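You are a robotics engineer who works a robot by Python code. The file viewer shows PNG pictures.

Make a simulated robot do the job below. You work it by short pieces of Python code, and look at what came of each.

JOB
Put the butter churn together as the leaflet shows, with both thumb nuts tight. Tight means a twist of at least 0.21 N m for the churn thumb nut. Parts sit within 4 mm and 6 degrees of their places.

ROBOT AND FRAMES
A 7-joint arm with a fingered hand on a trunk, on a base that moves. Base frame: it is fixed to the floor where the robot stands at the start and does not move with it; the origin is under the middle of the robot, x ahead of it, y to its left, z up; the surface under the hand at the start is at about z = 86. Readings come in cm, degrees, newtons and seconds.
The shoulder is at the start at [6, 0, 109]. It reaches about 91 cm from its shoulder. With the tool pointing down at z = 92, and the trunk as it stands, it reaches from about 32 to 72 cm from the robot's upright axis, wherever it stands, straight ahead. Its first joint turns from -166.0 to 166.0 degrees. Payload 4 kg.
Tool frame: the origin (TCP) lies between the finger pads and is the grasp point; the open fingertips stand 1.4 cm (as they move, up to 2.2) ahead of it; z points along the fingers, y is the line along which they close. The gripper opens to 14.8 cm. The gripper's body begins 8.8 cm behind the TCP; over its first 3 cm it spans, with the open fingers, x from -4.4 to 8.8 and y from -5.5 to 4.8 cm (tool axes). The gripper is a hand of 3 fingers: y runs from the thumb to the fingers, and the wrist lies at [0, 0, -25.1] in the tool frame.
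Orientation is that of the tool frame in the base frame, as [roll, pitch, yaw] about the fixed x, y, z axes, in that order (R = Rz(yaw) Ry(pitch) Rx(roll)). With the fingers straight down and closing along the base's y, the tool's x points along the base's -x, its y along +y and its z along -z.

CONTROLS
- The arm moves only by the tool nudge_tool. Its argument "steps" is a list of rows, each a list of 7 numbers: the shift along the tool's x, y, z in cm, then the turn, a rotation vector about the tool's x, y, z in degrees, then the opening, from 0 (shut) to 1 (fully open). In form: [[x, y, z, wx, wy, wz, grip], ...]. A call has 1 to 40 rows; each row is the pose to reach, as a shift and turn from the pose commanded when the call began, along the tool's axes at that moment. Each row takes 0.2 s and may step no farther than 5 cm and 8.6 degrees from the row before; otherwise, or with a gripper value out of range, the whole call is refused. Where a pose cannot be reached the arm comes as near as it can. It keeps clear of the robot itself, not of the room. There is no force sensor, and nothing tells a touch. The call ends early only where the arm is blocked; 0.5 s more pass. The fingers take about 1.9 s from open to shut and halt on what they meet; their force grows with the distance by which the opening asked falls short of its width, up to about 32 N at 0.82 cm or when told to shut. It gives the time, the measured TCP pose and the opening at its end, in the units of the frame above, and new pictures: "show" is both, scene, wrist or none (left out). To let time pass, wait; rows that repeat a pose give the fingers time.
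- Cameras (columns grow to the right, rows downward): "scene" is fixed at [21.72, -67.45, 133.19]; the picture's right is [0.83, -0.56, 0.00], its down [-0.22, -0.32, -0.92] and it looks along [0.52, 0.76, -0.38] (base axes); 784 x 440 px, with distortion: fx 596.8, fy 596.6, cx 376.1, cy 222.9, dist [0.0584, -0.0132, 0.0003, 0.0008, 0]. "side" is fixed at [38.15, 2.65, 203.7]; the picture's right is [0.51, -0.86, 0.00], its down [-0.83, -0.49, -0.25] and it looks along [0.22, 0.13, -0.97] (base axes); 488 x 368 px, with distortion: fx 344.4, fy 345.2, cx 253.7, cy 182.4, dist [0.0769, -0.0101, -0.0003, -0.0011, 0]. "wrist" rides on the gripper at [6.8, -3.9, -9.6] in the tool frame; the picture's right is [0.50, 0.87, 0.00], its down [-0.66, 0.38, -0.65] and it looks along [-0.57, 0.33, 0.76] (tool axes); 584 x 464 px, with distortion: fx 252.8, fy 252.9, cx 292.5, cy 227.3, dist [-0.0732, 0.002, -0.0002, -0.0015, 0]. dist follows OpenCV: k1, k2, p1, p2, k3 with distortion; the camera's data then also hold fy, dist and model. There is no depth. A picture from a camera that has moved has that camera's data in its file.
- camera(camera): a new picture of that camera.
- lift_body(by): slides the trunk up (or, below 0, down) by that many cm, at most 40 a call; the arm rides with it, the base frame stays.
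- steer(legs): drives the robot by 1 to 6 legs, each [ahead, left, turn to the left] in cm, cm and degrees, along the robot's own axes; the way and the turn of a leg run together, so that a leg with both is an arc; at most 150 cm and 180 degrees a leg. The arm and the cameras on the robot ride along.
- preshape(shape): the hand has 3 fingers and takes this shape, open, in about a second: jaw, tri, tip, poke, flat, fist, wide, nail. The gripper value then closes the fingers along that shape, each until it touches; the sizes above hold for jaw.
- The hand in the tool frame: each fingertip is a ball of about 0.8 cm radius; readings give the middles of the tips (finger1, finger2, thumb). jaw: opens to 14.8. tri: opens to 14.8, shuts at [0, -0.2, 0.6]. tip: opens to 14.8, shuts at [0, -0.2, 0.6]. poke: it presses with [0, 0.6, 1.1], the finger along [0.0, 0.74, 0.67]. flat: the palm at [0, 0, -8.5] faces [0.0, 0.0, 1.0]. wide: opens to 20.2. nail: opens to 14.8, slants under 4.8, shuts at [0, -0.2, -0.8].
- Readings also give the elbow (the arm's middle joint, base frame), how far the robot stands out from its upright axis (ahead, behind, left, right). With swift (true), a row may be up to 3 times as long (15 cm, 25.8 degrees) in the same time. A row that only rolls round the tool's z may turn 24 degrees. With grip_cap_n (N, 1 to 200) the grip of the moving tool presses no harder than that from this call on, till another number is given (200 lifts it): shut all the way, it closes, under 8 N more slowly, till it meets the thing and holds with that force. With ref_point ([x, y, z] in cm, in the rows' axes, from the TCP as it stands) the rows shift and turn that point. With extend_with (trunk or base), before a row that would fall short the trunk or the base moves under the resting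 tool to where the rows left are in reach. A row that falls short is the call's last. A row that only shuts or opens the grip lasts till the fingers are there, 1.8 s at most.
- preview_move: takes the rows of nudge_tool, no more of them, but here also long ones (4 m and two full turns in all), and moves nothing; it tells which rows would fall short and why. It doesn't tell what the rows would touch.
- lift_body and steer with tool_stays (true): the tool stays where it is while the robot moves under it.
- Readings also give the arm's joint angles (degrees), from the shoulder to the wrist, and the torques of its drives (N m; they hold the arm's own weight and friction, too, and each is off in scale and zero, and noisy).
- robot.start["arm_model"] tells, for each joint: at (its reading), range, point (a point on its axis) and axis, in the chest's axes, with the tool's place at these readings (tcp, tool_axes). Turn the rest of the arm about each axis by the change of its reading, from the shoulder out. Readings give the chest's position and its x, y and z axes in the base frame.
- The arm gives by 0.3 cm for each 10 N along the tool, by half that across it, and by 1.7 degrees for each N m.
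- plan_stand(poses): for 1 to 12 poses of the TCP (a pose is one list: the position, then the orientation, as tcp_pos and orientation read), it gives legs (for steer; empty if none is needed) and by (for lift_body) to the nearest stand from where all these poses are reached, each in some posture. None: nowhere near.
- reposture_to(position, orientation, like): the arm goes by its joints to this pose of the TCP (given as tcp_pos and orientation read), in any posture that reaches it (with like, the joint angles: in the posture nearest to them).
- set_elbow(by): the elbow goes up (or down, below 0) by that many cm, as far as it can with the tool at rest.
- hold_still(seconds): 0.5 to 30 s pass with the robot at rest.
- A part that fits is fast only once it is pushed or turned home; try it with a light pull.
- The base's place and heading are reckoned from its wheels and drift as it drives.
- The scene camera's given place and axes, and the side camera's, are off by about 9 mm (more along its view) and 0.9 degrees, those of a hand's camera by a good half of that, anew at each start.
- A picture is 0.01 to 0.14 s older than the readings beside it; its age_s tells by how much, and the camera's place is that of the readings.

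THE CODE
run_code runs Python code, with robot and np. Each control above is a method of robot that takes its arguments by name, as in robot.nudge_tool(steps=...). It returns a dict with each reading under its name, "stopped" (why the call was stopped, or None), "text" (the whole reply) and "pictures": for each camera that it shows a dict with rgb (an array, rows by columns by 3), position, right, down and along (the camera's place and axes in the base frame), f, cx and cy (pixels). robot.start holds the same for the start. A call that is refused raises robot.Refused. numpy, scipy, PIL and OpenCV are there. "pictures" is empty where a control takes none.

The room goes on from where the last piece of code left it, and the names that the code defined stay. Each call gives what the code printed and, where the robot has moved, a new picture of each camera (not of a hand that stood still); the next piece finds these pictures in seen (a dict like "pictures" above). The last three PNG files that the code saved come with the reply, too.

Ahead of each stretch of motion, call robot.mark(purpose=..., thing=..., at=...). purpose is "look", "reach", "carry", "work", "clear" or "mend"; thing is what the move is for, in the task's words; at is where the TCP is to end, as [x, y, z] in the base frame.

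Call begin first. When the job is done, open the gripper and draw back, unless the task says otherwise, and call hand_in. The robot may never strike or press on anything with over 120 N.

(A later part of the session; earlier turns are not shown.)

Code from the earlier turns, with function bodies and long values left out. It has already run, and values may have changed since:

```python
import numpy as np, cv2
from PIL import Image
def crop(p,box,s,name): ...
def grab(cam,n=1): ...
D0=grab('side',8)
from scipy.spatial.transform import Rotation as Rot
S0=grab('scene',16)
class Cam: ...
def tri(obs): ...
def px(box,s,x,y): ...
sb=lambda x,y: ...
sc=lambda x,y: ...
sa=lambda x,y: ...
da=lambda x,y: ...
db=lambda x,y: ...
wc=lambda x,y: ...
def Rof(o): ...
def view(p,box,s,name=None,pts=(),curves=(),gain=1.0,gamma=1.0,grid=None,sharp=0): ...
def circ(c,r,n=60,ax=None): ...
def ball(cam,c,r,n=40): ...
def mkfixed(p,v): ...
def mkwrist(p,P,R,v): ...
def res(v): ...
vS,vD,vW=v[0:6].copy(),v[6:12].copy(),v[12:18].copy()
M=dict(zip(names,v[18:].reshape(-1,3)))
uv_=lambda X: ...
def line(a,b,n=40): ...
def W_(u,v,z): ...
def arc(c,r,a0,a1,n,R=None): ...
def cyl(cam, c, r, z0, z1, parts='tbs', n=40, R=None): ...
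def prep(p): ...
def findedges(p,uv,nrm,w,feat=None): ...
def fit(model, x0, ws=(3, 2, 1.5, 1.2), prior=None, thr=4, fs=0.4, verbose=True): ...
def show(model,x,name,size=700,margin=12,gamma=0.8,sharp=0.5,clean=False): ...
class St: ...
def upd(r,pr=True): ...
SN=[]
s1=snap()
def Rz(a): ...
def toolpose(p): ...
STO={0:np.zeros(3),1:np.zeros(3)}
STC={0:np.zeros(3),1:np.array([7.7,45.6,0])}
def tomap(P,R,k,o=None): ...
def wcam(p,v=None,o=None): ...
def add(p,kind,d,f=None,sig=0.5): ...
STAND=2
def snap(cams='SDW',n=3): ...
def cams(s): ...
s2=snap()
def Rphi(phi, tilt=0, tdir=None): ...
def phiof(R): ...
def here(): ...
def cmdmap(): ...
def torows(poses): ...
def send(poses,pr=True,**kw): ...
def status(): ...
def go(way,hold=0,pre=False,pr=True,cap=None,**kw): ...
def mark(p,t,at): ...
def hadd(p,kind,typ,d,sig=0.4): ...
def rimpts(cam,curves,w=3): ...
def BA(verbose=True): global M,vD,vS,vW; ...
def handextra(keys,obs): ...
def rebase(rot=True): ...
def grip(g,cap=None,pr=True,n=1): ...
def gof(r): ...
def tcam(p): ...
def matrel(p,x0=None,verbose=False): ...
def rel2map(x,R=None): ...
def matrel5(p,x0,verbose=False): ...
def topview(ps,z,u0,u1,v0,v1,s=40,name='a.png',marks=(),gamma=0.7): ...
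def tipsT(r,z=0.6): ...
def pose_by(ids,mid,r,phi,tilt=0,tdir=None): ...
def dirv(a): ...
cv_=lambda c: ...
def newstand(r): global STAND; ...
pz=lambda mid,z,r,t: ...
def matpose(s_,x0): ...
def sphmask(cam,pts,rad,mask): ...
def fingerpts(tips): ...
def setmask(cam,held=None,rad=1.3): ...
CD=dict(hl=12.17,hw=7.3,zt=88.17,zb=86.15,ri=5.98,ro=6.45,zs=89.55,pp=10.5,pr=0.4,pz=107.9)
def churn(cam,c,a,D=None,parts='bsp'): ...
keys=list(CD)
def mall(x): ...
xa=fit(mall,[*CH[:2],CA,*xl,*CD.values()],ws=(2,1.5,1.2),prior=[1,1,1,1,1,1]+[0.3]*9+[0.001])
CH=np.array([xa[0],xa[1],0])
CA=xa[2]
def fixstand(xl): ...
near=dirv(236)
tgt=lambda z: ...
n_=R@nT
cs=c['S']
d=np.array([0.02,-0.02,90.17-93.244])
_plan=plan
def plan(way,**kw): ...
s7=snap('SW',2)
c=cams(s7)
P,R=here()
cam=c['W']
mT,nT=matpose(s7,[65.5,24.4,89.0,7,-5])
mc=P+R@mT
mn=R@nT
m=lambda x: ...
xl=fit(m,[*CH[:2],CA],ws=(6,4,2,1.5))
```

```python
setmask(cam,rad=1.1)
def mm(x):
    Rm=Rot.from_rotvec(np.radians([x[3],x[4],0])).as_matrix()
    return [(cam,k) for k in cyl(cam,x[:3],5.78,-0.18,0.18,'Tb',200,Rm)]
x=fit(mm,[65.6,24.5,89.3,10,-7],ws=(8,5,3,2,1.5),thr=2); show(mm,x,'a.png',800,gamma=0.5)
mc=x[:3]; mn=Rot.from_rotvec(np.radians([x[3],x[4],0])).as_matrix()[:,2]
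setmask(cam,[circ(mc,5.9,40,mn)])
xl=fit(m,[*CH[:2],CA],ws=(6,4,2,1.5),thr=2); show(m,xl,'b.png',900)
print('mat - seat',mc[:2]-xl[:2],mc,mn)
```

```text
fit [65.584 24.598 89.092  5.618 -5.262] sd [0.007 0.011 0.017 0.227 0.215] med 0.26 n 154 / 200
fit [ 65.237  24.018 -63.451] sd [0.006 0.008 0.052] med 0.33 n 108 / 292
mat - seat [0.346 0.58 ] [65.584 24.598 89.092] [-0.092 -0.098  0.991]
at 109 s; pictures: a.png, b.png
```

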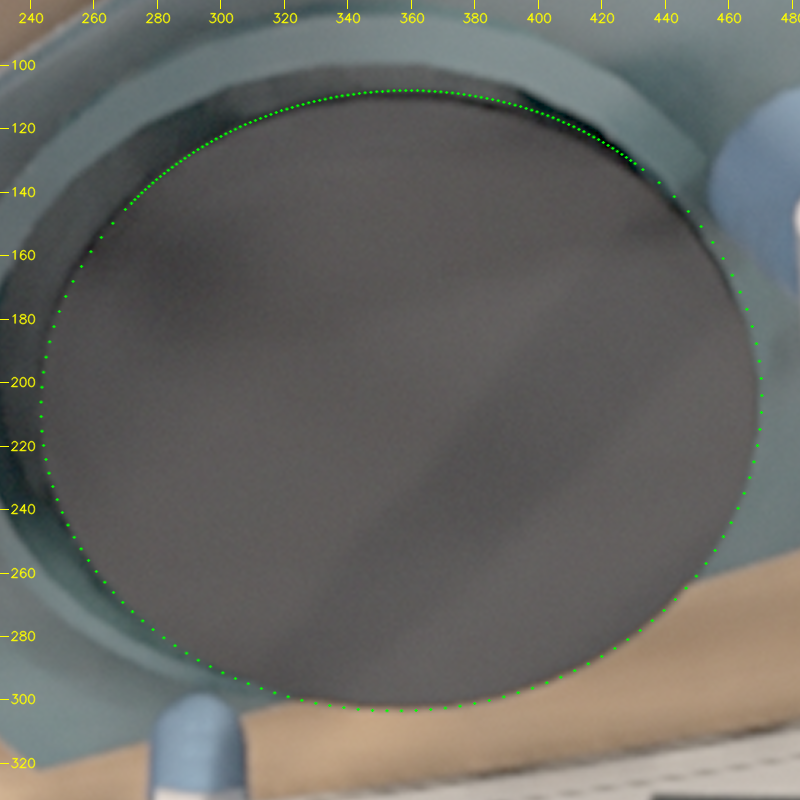

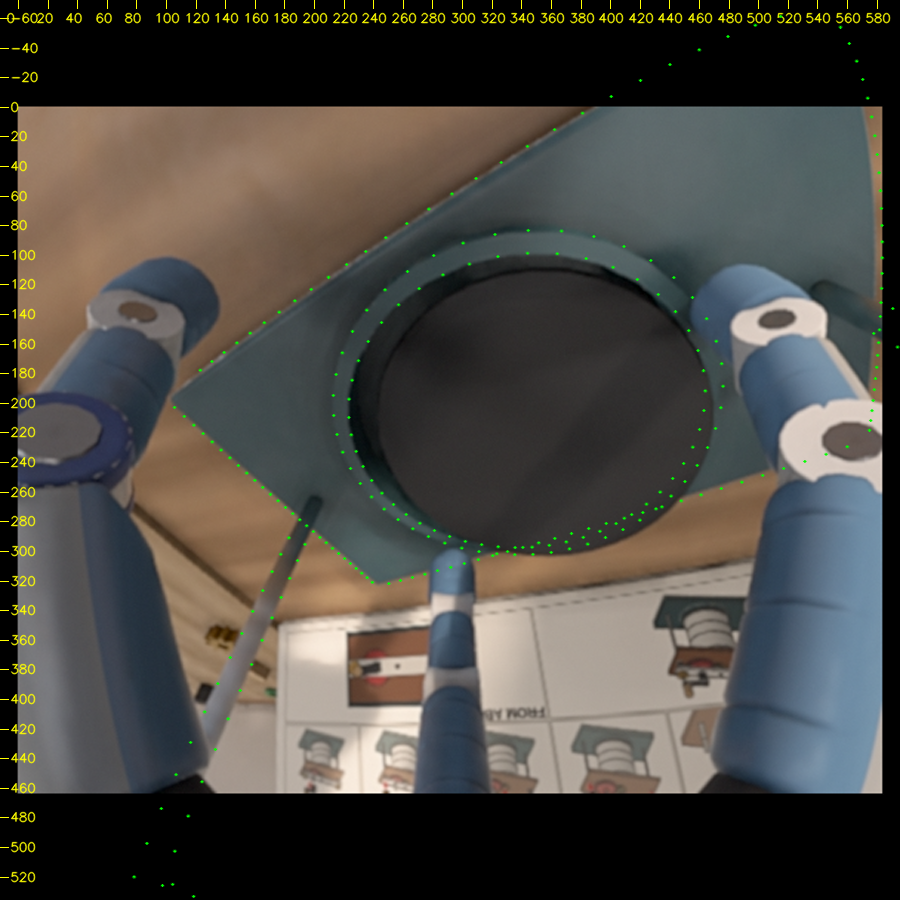

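```python
far=dirv(58); cS_=np.array([*xl[:2],0])+(cmdmap()[0]-here()[0])*[1,1,0]
pq=lambda d,z,r=3.5:pose_by([0,1],cS_+far*d+[0,0,z],r,-3,-5,57)
mark('mend','rubber mat',pq(5.35,90.5)['P'])
P,R=cmdmap()
way=[dict(P=P+[0,0,1.0],b=0.4),dict(**pq(6.95,91.5),g=gof(3.5),v=1.5,b=0.3),dict(**pq(6.95,90.5),v=0.6,b=0.1),dict(**pq(5.3,90.5),v=0.45)]
go(way,hold=1)
s7=snap('SW',2); c=cams(s7)
view(s7['S'],(240,190,360,270),12,'c.png',gamma=0.6)
```

```text
t 111.7 map [67.12 27.13 91.27] phi -3.2 meas-cmd [0.02 0.04 0.02] [-0.03  0.14 -0.07] w 5.25 g 0.365 
  q [29.5, 40.7, 3.5, 96.6, -9.7, 45.4, -60.0] tq [-0.67, -15.41, 0.23, -5.64, -0.12, 0.13, 0.02] chest z 114.23 
  tips [[3.04, 1.72, -0.55], [-3.0, 1.67, -0.55], [0.04, -3.56, -0.52]]
at 112 s; pictures: scene, wrist, side, c.png
```

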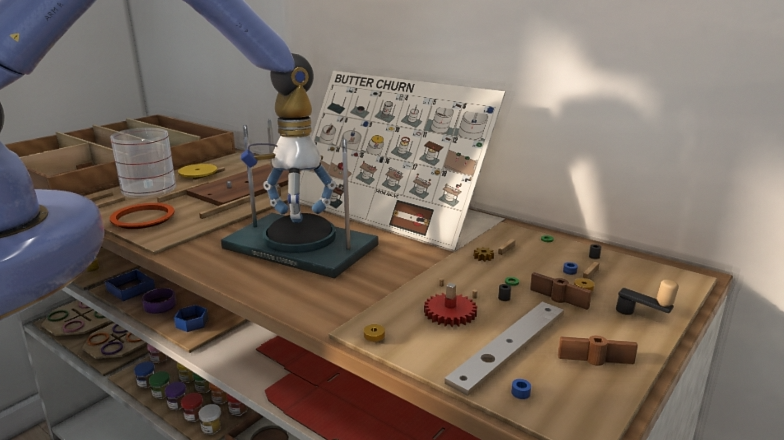

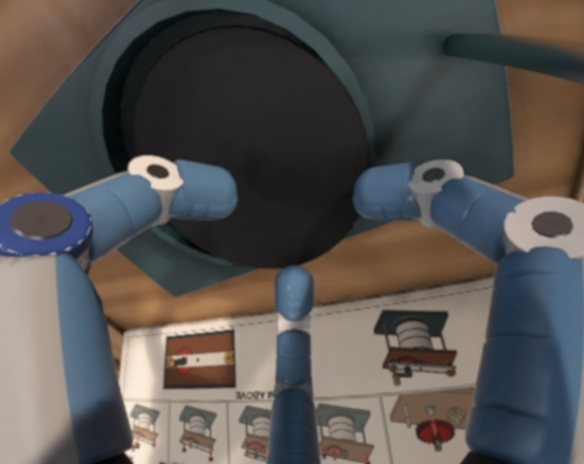

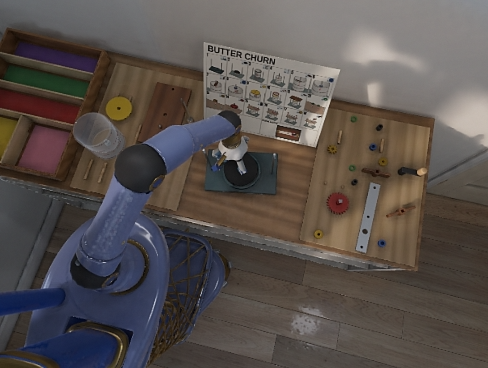

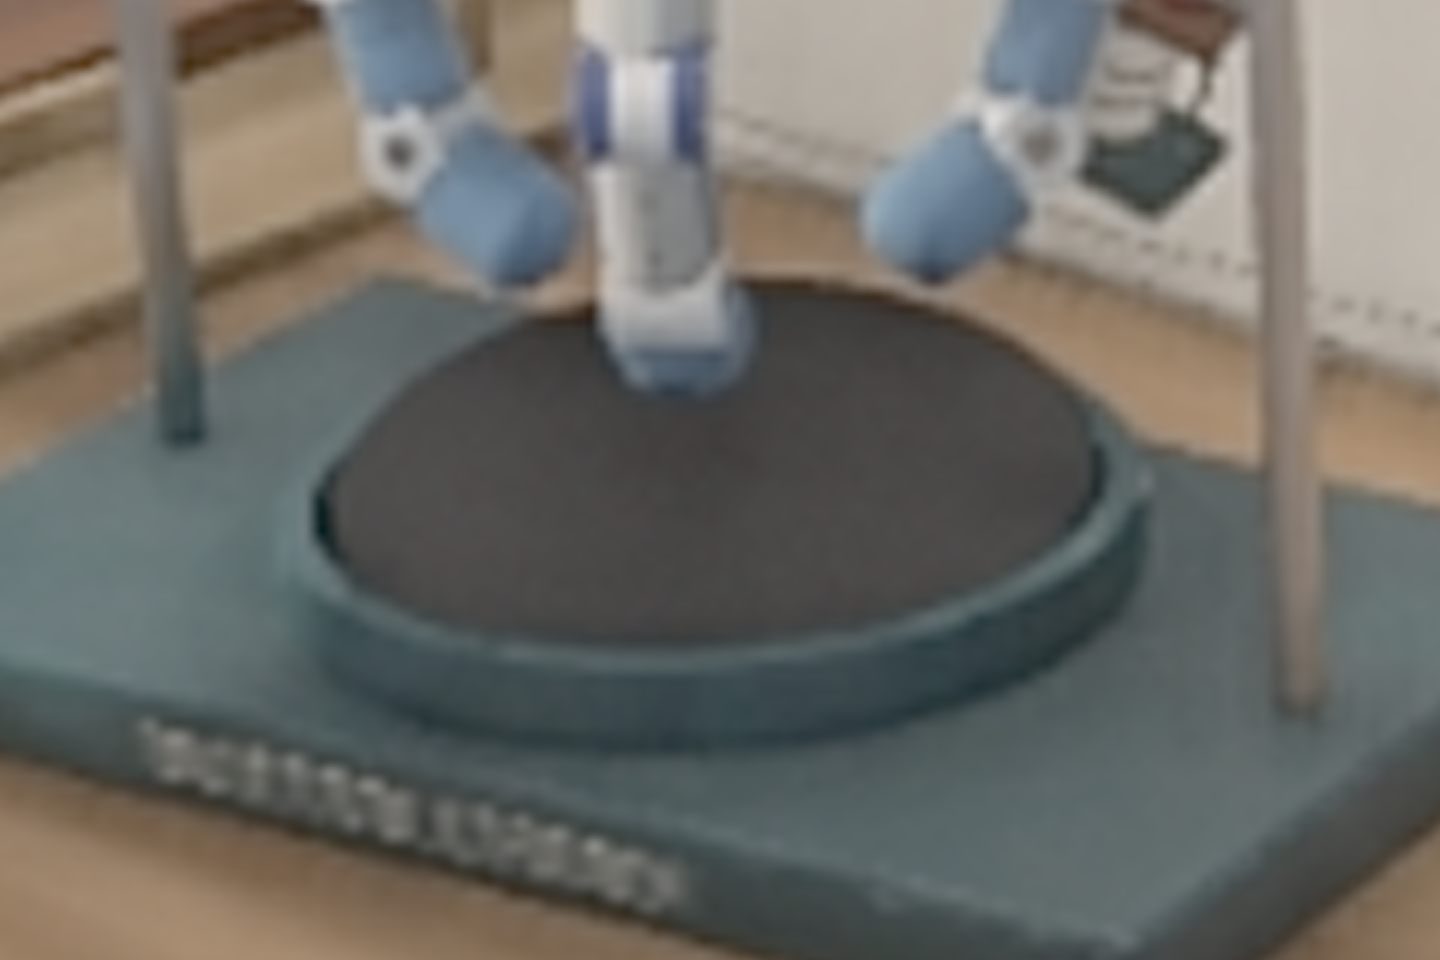

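```python
P,R=cmdmap()
way=[dict(P=P+far*1.65,b=0.3,v=1),dict(P=P+far*1.65+[0,0,-1.1],v=0.6,b=0.1),dict(P=P+[0,0,-1.1],v=0.45)]
mark('mend','rubber mat',P+[0,0,-1.1])
go(way,hold=1)
s7=snap('SW',2); c=cams(s7)
view(s7['S'],(240,190,360,270),12,'c.png',gamma=0.6)
```

```text
t 113.5 map [67.04 27.19 90.08] phi -3.2 meas-cmd [-0.06  0.1  -0.07] [-0.03  0.14 -0.07] w 5.27 g 0.365 
  q [29.4, 41.9, 3.4, 96.7, -9.9, 44.1, -59.8] tq [-0.09, -15.99, 0.11, -5.0, -0.13, 0.24, -0.01] chest z 114.23 
  tips [[3.04, 1.72, -0.55], [-3.02, 1.82, -0.33], [0.04, -3.56, -0.52]]
at 114 s; pictures: scene, wrist, side, c.png
```

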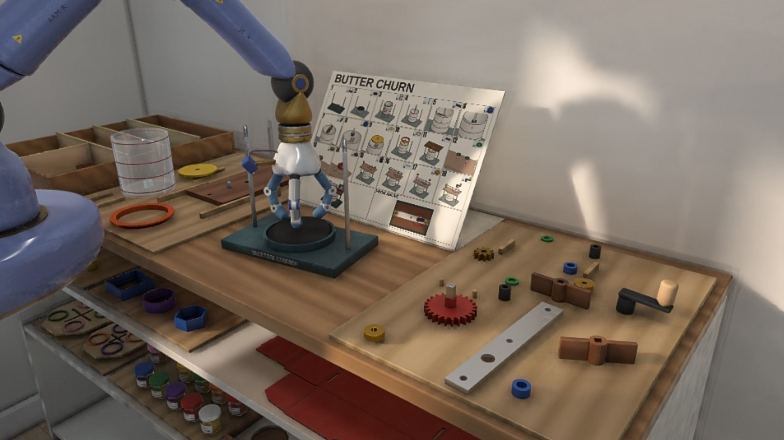

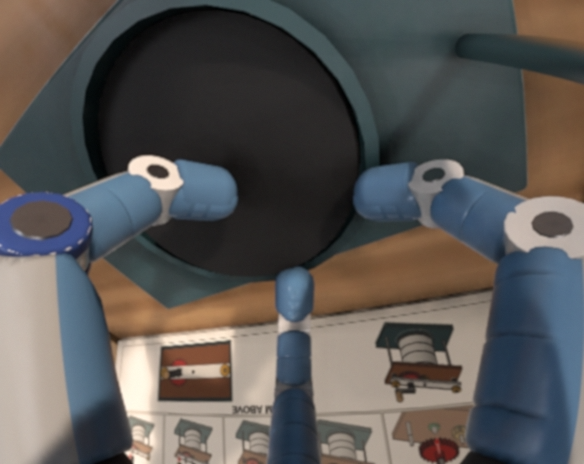

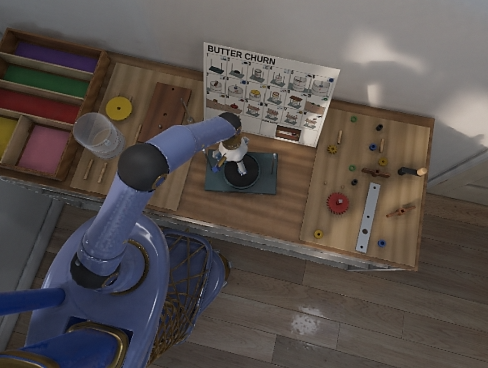

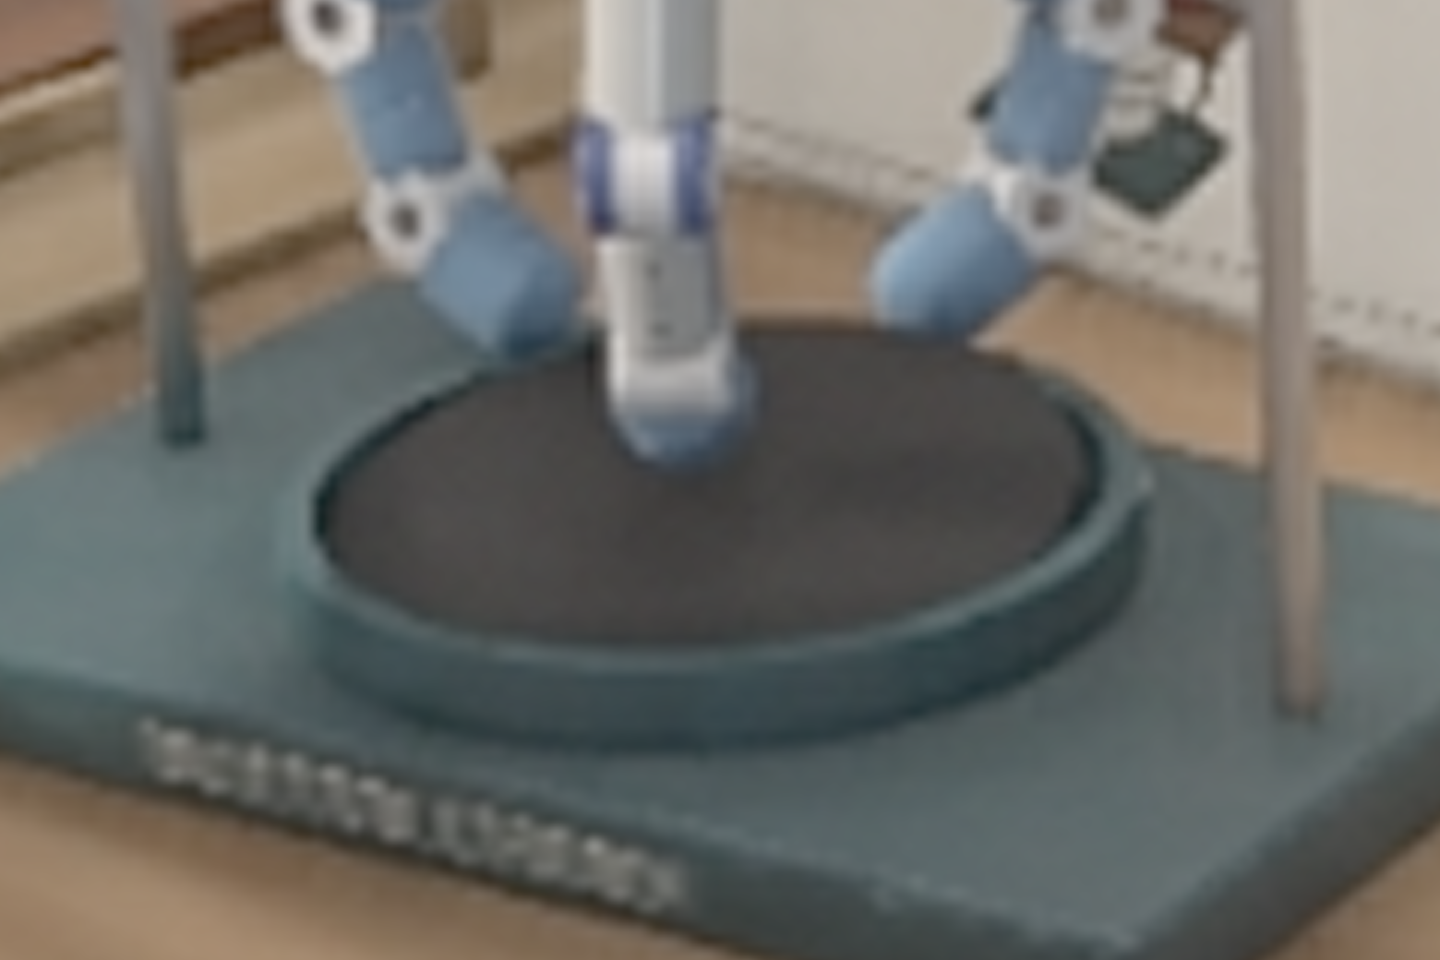

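```python
cam=c['W']; setmask(cam,rad=1.15)
x=fit(mm,[65.2,24.0,88.9,3,-6],ws=(8,5,3,2,1.5),thr=2); show(mm,x,'a.png',900,gamma=0.5,margin=30,clean=True)
mc=x[:3]; mn=Rot.from_rotvec(np.radians([x[3],x[4],0])).as_matrix()[:,2]
setmask(cam,[circ(mc,5.8,40,mn)])
xl=fit(m,[*CH[:2],CA],ws=(6,4,2,1.5),thr=2)
P,R=here(); tp=P+s7['W']['tips']@R.T
print('mat - seat',mc[:2]-xl[:2],mc,mn,[(round(np.linalg.norm(t[:2]-mc[:2]),2),round(t[2],2)) for t in tp])
```

```text
fit [65.301 24.182 89.086  2.131 -5.671] sd [0.011 0.01  0.023 0.303 0.334] med 0.25 n 159 / 200
fit [ 65.456  24.076 -64.316] sd [0.005 0.009 0.085] med 0.42 n 58 / 292
mat - seat [-0.155  0.106] [65.301 24.182 89.086] [-0.099 -0.037  0.994] [(np.float64(6.15), np.float64(90.63)), (np.float64(6.13), np.float64(90.36)), (np.float64(0.13), np.float64(91.05))]
at 114 s; pictures: a.png
```

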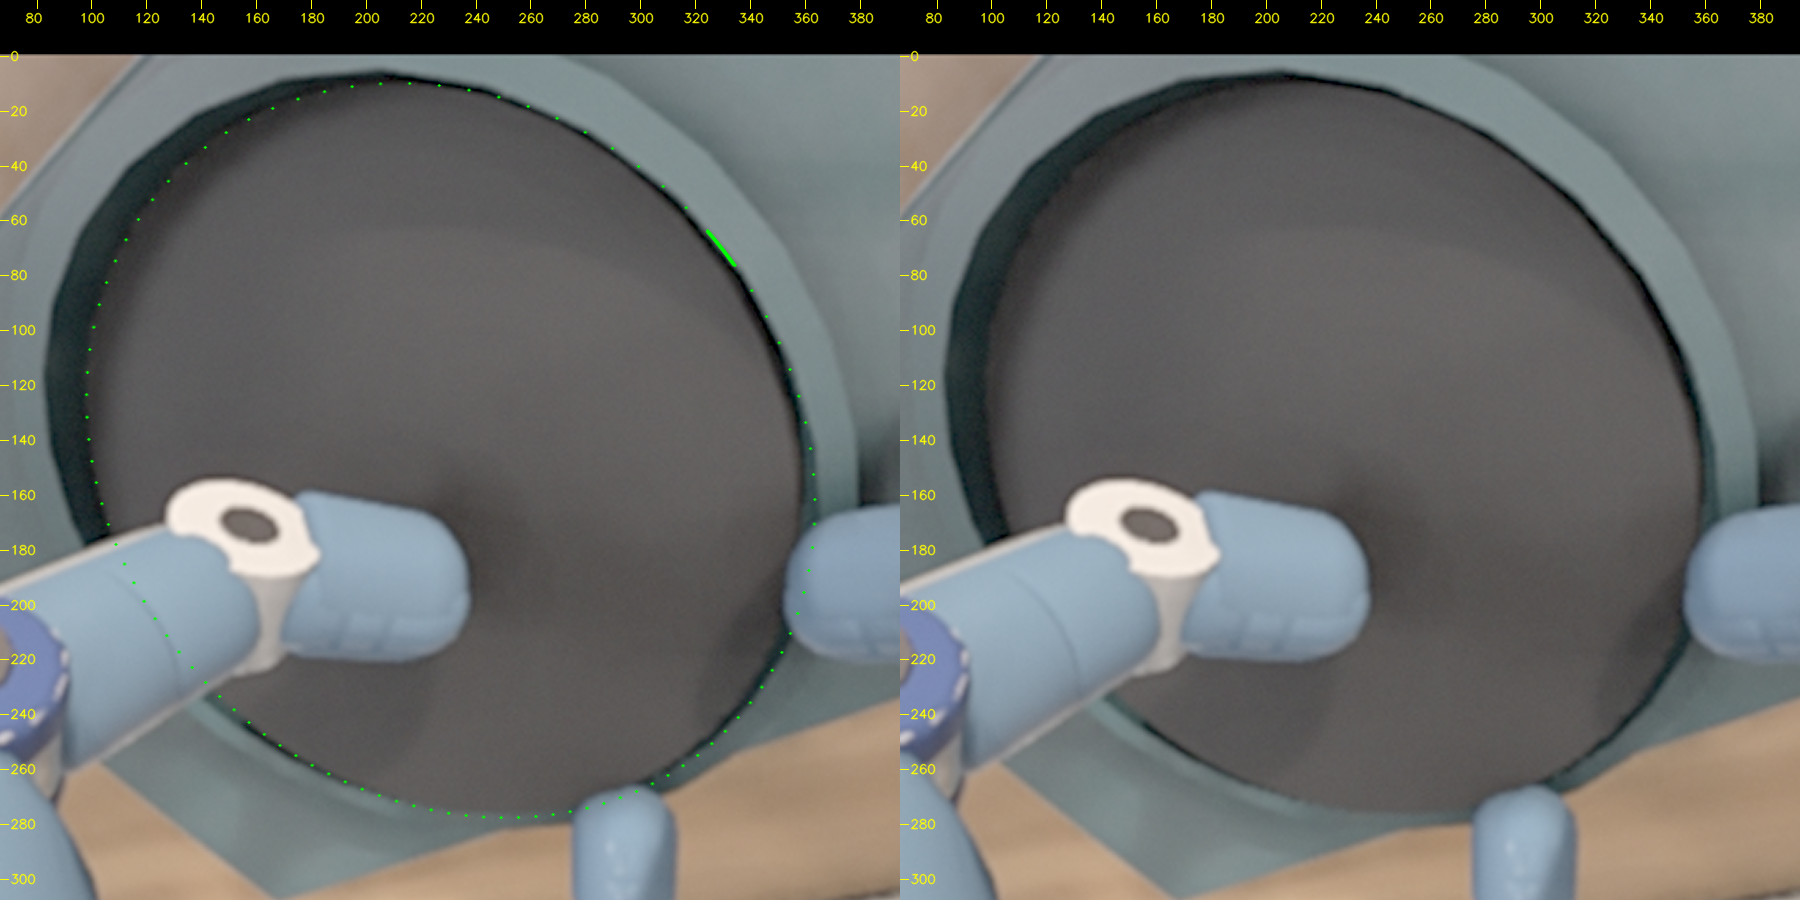

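```python
P,R=cmdmap(); mark('clear','rubber mat',P+dirv(25)*0.6+[0,0,3])
go([dict(P=P+dirv(25)*0.6+[0,0,0.3],b=0.3,v=1),dict(P=P+dirv(25)*0.3+[0,0,3.0])])
s7=snap('SW',2); c=cams(s7)
view(s7['S'],(240,190,360,270),12,'c.png',gamma=0.6)
```

```text
t 114.5 map [67.39 27.23 93.3 ] phi -3.3 meas-cmd [0.02 0.01 0.15] [-0.11  0.19 -0.17] w 5.38 g 0.365 
  q [29.6, 38.9, 3.8, 95.7, -9.4, 48.0, -60.2] tq [-0.21, -15.03, 0.38, -5.78, -0.01, 0.12, -0.05] chest z 114.23 
  tips [[3.04, 1.72, -0.55], [-3.12, 1.69, -0.4], [0.04, -3.56, -0.52]]
at 115 s; pictures: scene, wrist, side, c.png
```

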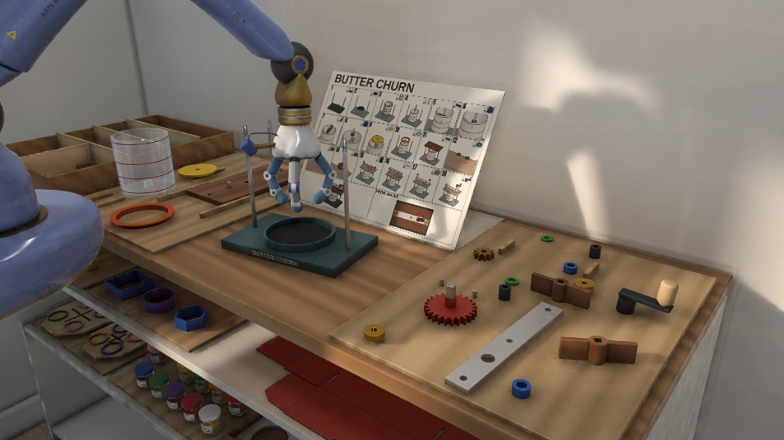

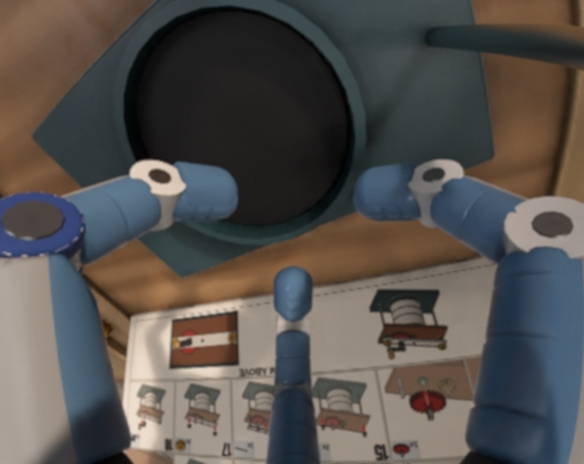

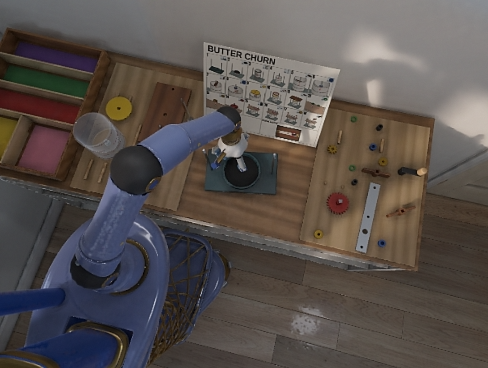

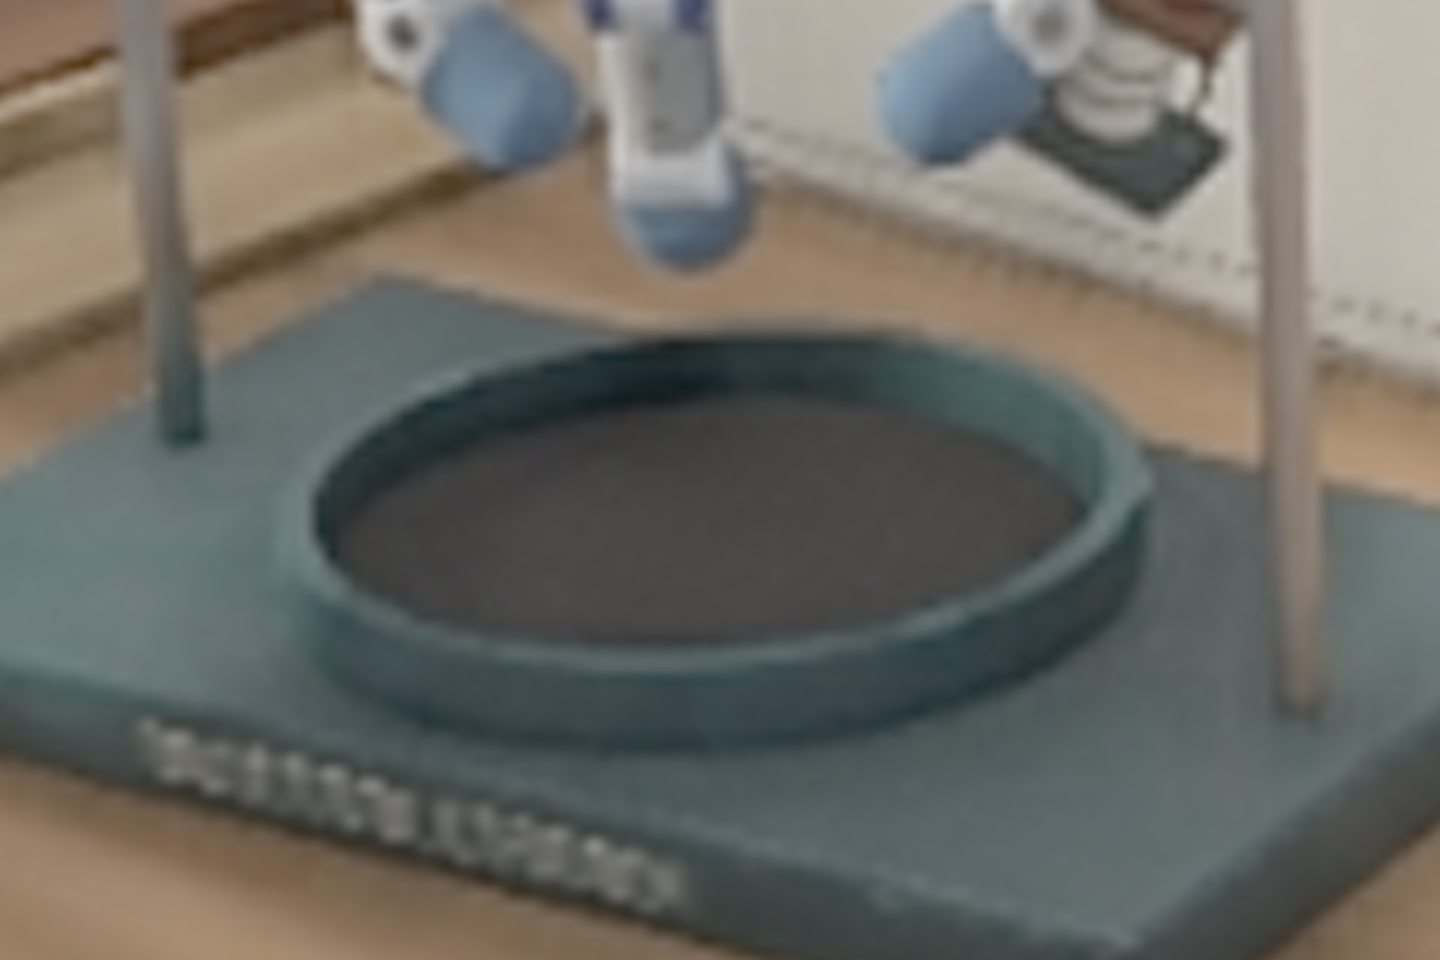

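```python
def leaf(cam,s0,s1,t0,t1,sc=60):
    TL,TR,BL=M['leafTL'],M['leafTR'],M['leafBL']; ex=(TR-TL); ey=(BL-TL); Lx,Ly=np.linalg.norm(ex),np.linalg.norm(ey)
    a,b=np.meshgrid(np.arange(s0*Lx,s1*Lx,1/sc),np.arange(t0*Ly,t1*Ly,1/sc))
    X=TL+a[...,None]*ex/Lx+b[...,None]*ey/Ly; q=cam.proj(X).astype(np.float32)
    im=cam.p['f32']; im=im+1.2*(im-cv2.GaussianBlur(im,(0,0),1.4))
    return np.clip(cv2.remap(im,q[...,0],q[...,1],cv2.INTER_CUBIC)*1.25,0,255).astype(np.uint8)
Image.fromarray(leaf(c['W'],0,1,0.45,1,45)).save('a.png')
sx=[s_ for s_ in SN if abs(s_['W']['clock']-101.1)<0.1][0]
Image.fromarray(leaf(wcam(sx['W']),0,1,0.05,0.6,45)).save('b.png')
sx=[s_ for s_ in SN if abs(s_['W']['clock']-113.5)<0.1][0]
Image.fromarray(leaf(wcam(sx['W']),0,1,0.55,1,45)).save('c.png')
```

```text
at 115 s; pictures: a.png, b.png, c.png
```

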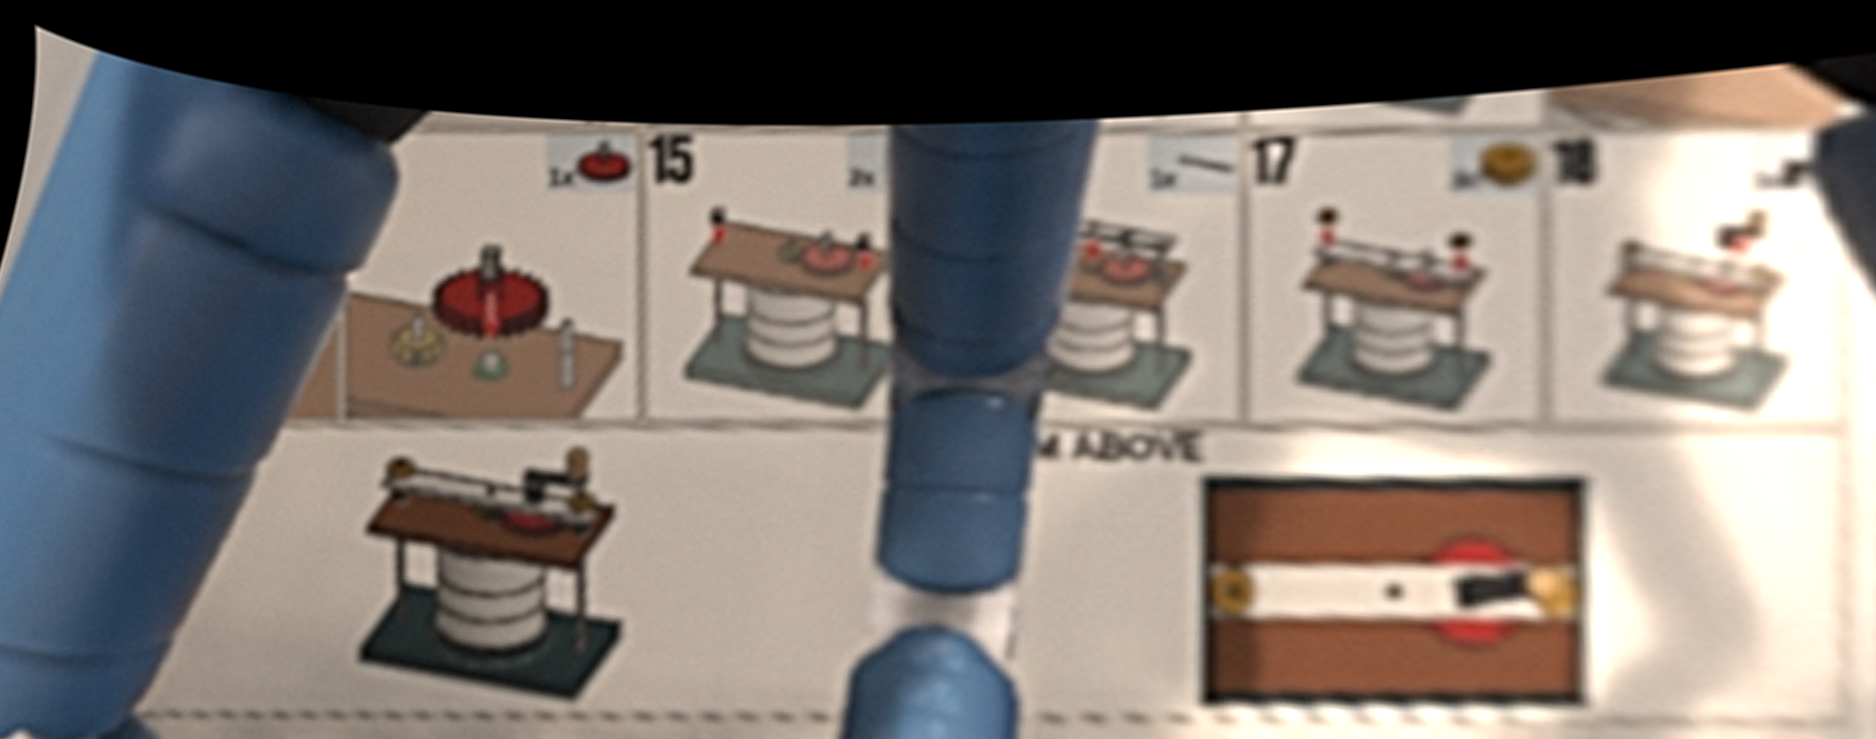

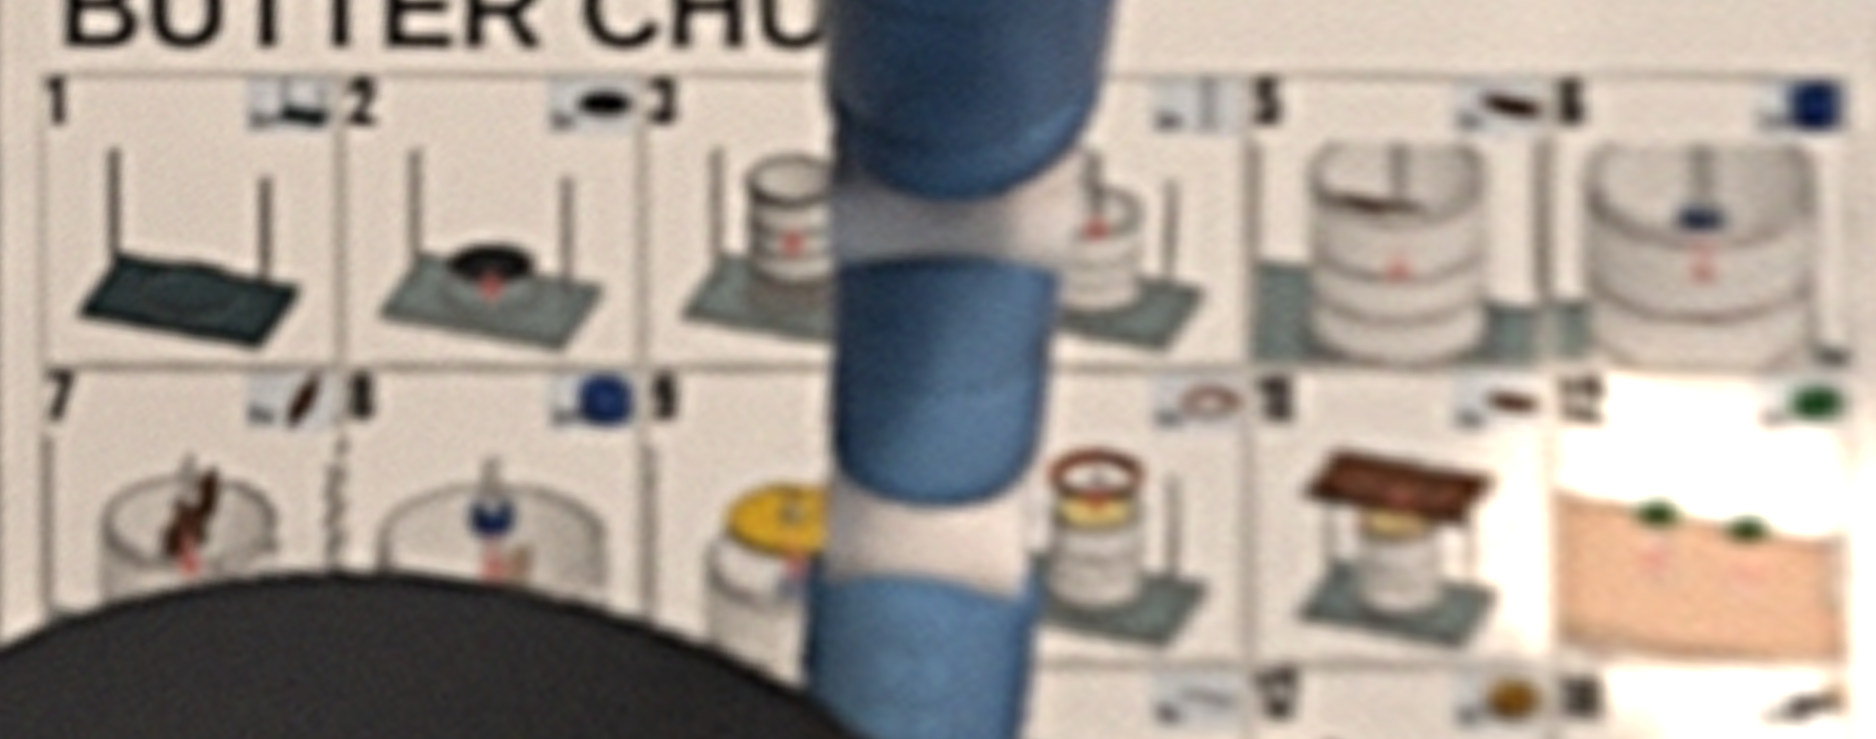

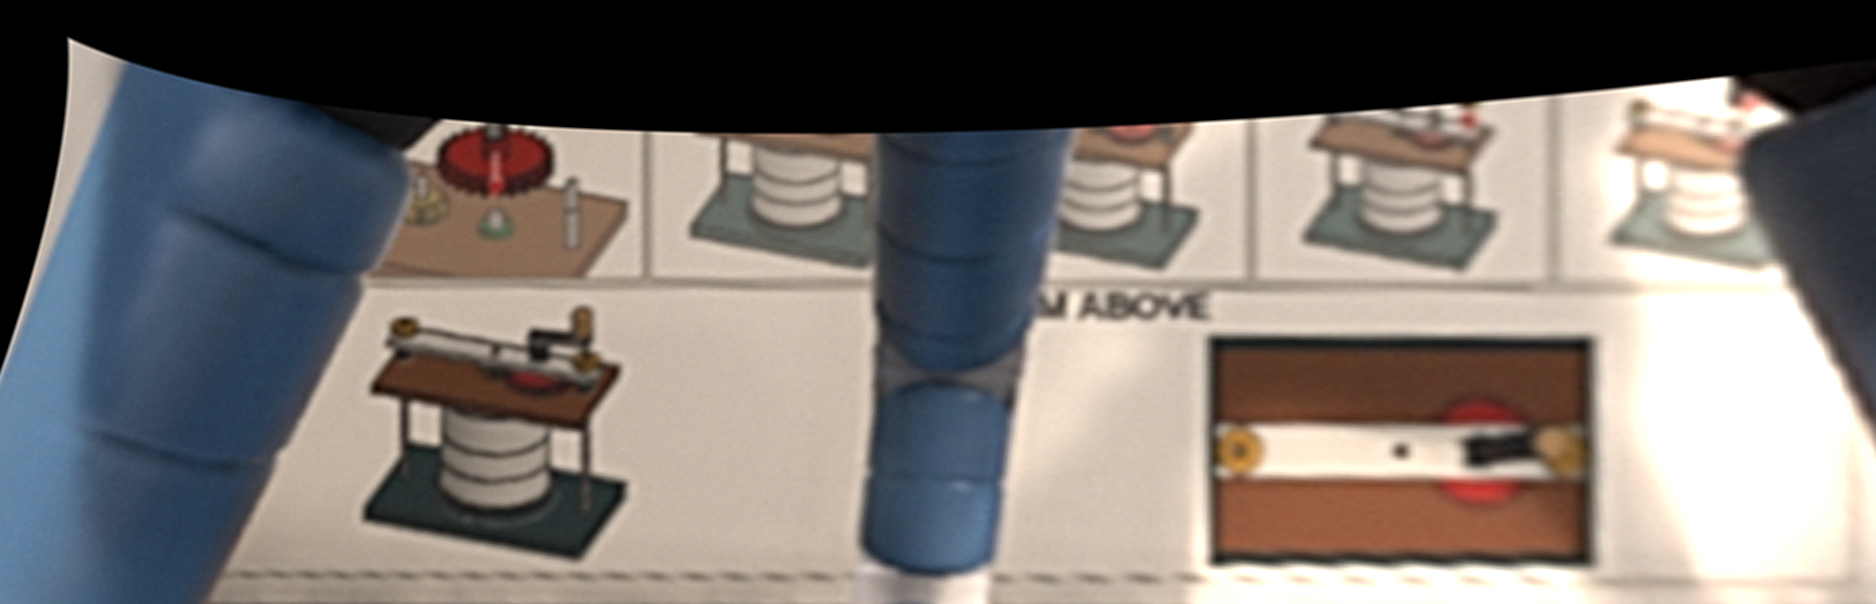

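```python
cS,cD=mkfixed(S0,vS),mkfixed(D0,vD); w1,w2=wcam(s1['W']),wcam(s2['W'])
for p in (S0,D0,s1['W'],s2['W']): p.pop('mask',None)
mj=lambda x:[(cc,k) for cc in (cS,cD) for k in cyl(cc,x[:2],x[2],86.76,x[3],'Ts',60)]+[(cc,k) for cc in (w1,w2) for k in cyl(cc,x[:2],x[2],86.76,x[3],'T',80)]
xj=fit(mj,[50.6,70.3,5.8,99.9]); show(mj,xj,'a.png',500)
JAR=np.array([*xj[:2],0]); PH=CA+90
P,R=cmdmap()
way=[dict(P=P+[-0.5,-1,17.5],b=5,g=0.6),dict(P=JAR+[2,-6,111],R=Rphi(PH),g=1,b=6),dict(P=JAR+[0,0,103.2])]
mark('reach','jar',JAR+[0,0,103.2])
go(way,hold=0)
s7=snap('SW',2); c=cams(s7); cam=c['W']; setmask(cam,rad=1.1)
m=lambda x:[(cam,k) for k in cyl(cam,x[:2],x[2],86.76,x[3],'t',120)]
x=fit(m,[*JAR[:2],5.8,xj[3]],ws=(6,4,2,1.5),prior=[1,1,0.1,0.1]); show(m,x,'b.png',900,clean=True)
```

```text
fit [50.45  70.324  5.842 99.836] sd [0.01  0.014 0.009 0.027] med 0.19 n 184 / 188
t 119.0 map [ 50.49  70.32 103.22] phi 26.7 meas-cmd [ 0.04 -0.    0.02] [ 0.09 -0.11  0.05] w 14.77 g 1.000 
  q [-9.7, 24.3, 25.4, 102.7, -12.3, 55.7, -29.8] tq [-0.03, -12.64, 1.74, -5.78, 0.09, -0.09, -0.06] chest z 114.23 
  tips [[7.25, 4.15, 0.62], [-7.1, 4.03, 0.55], [0.01, -8.27, 0.64]]
fit [50.29  70.321  5.783 99.827] sd [0.061 0.035 0.06  0.121] med 0.24 n 117 / 120
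at 119 s; pictures: scene, wrist, side, a.png, b.png
```

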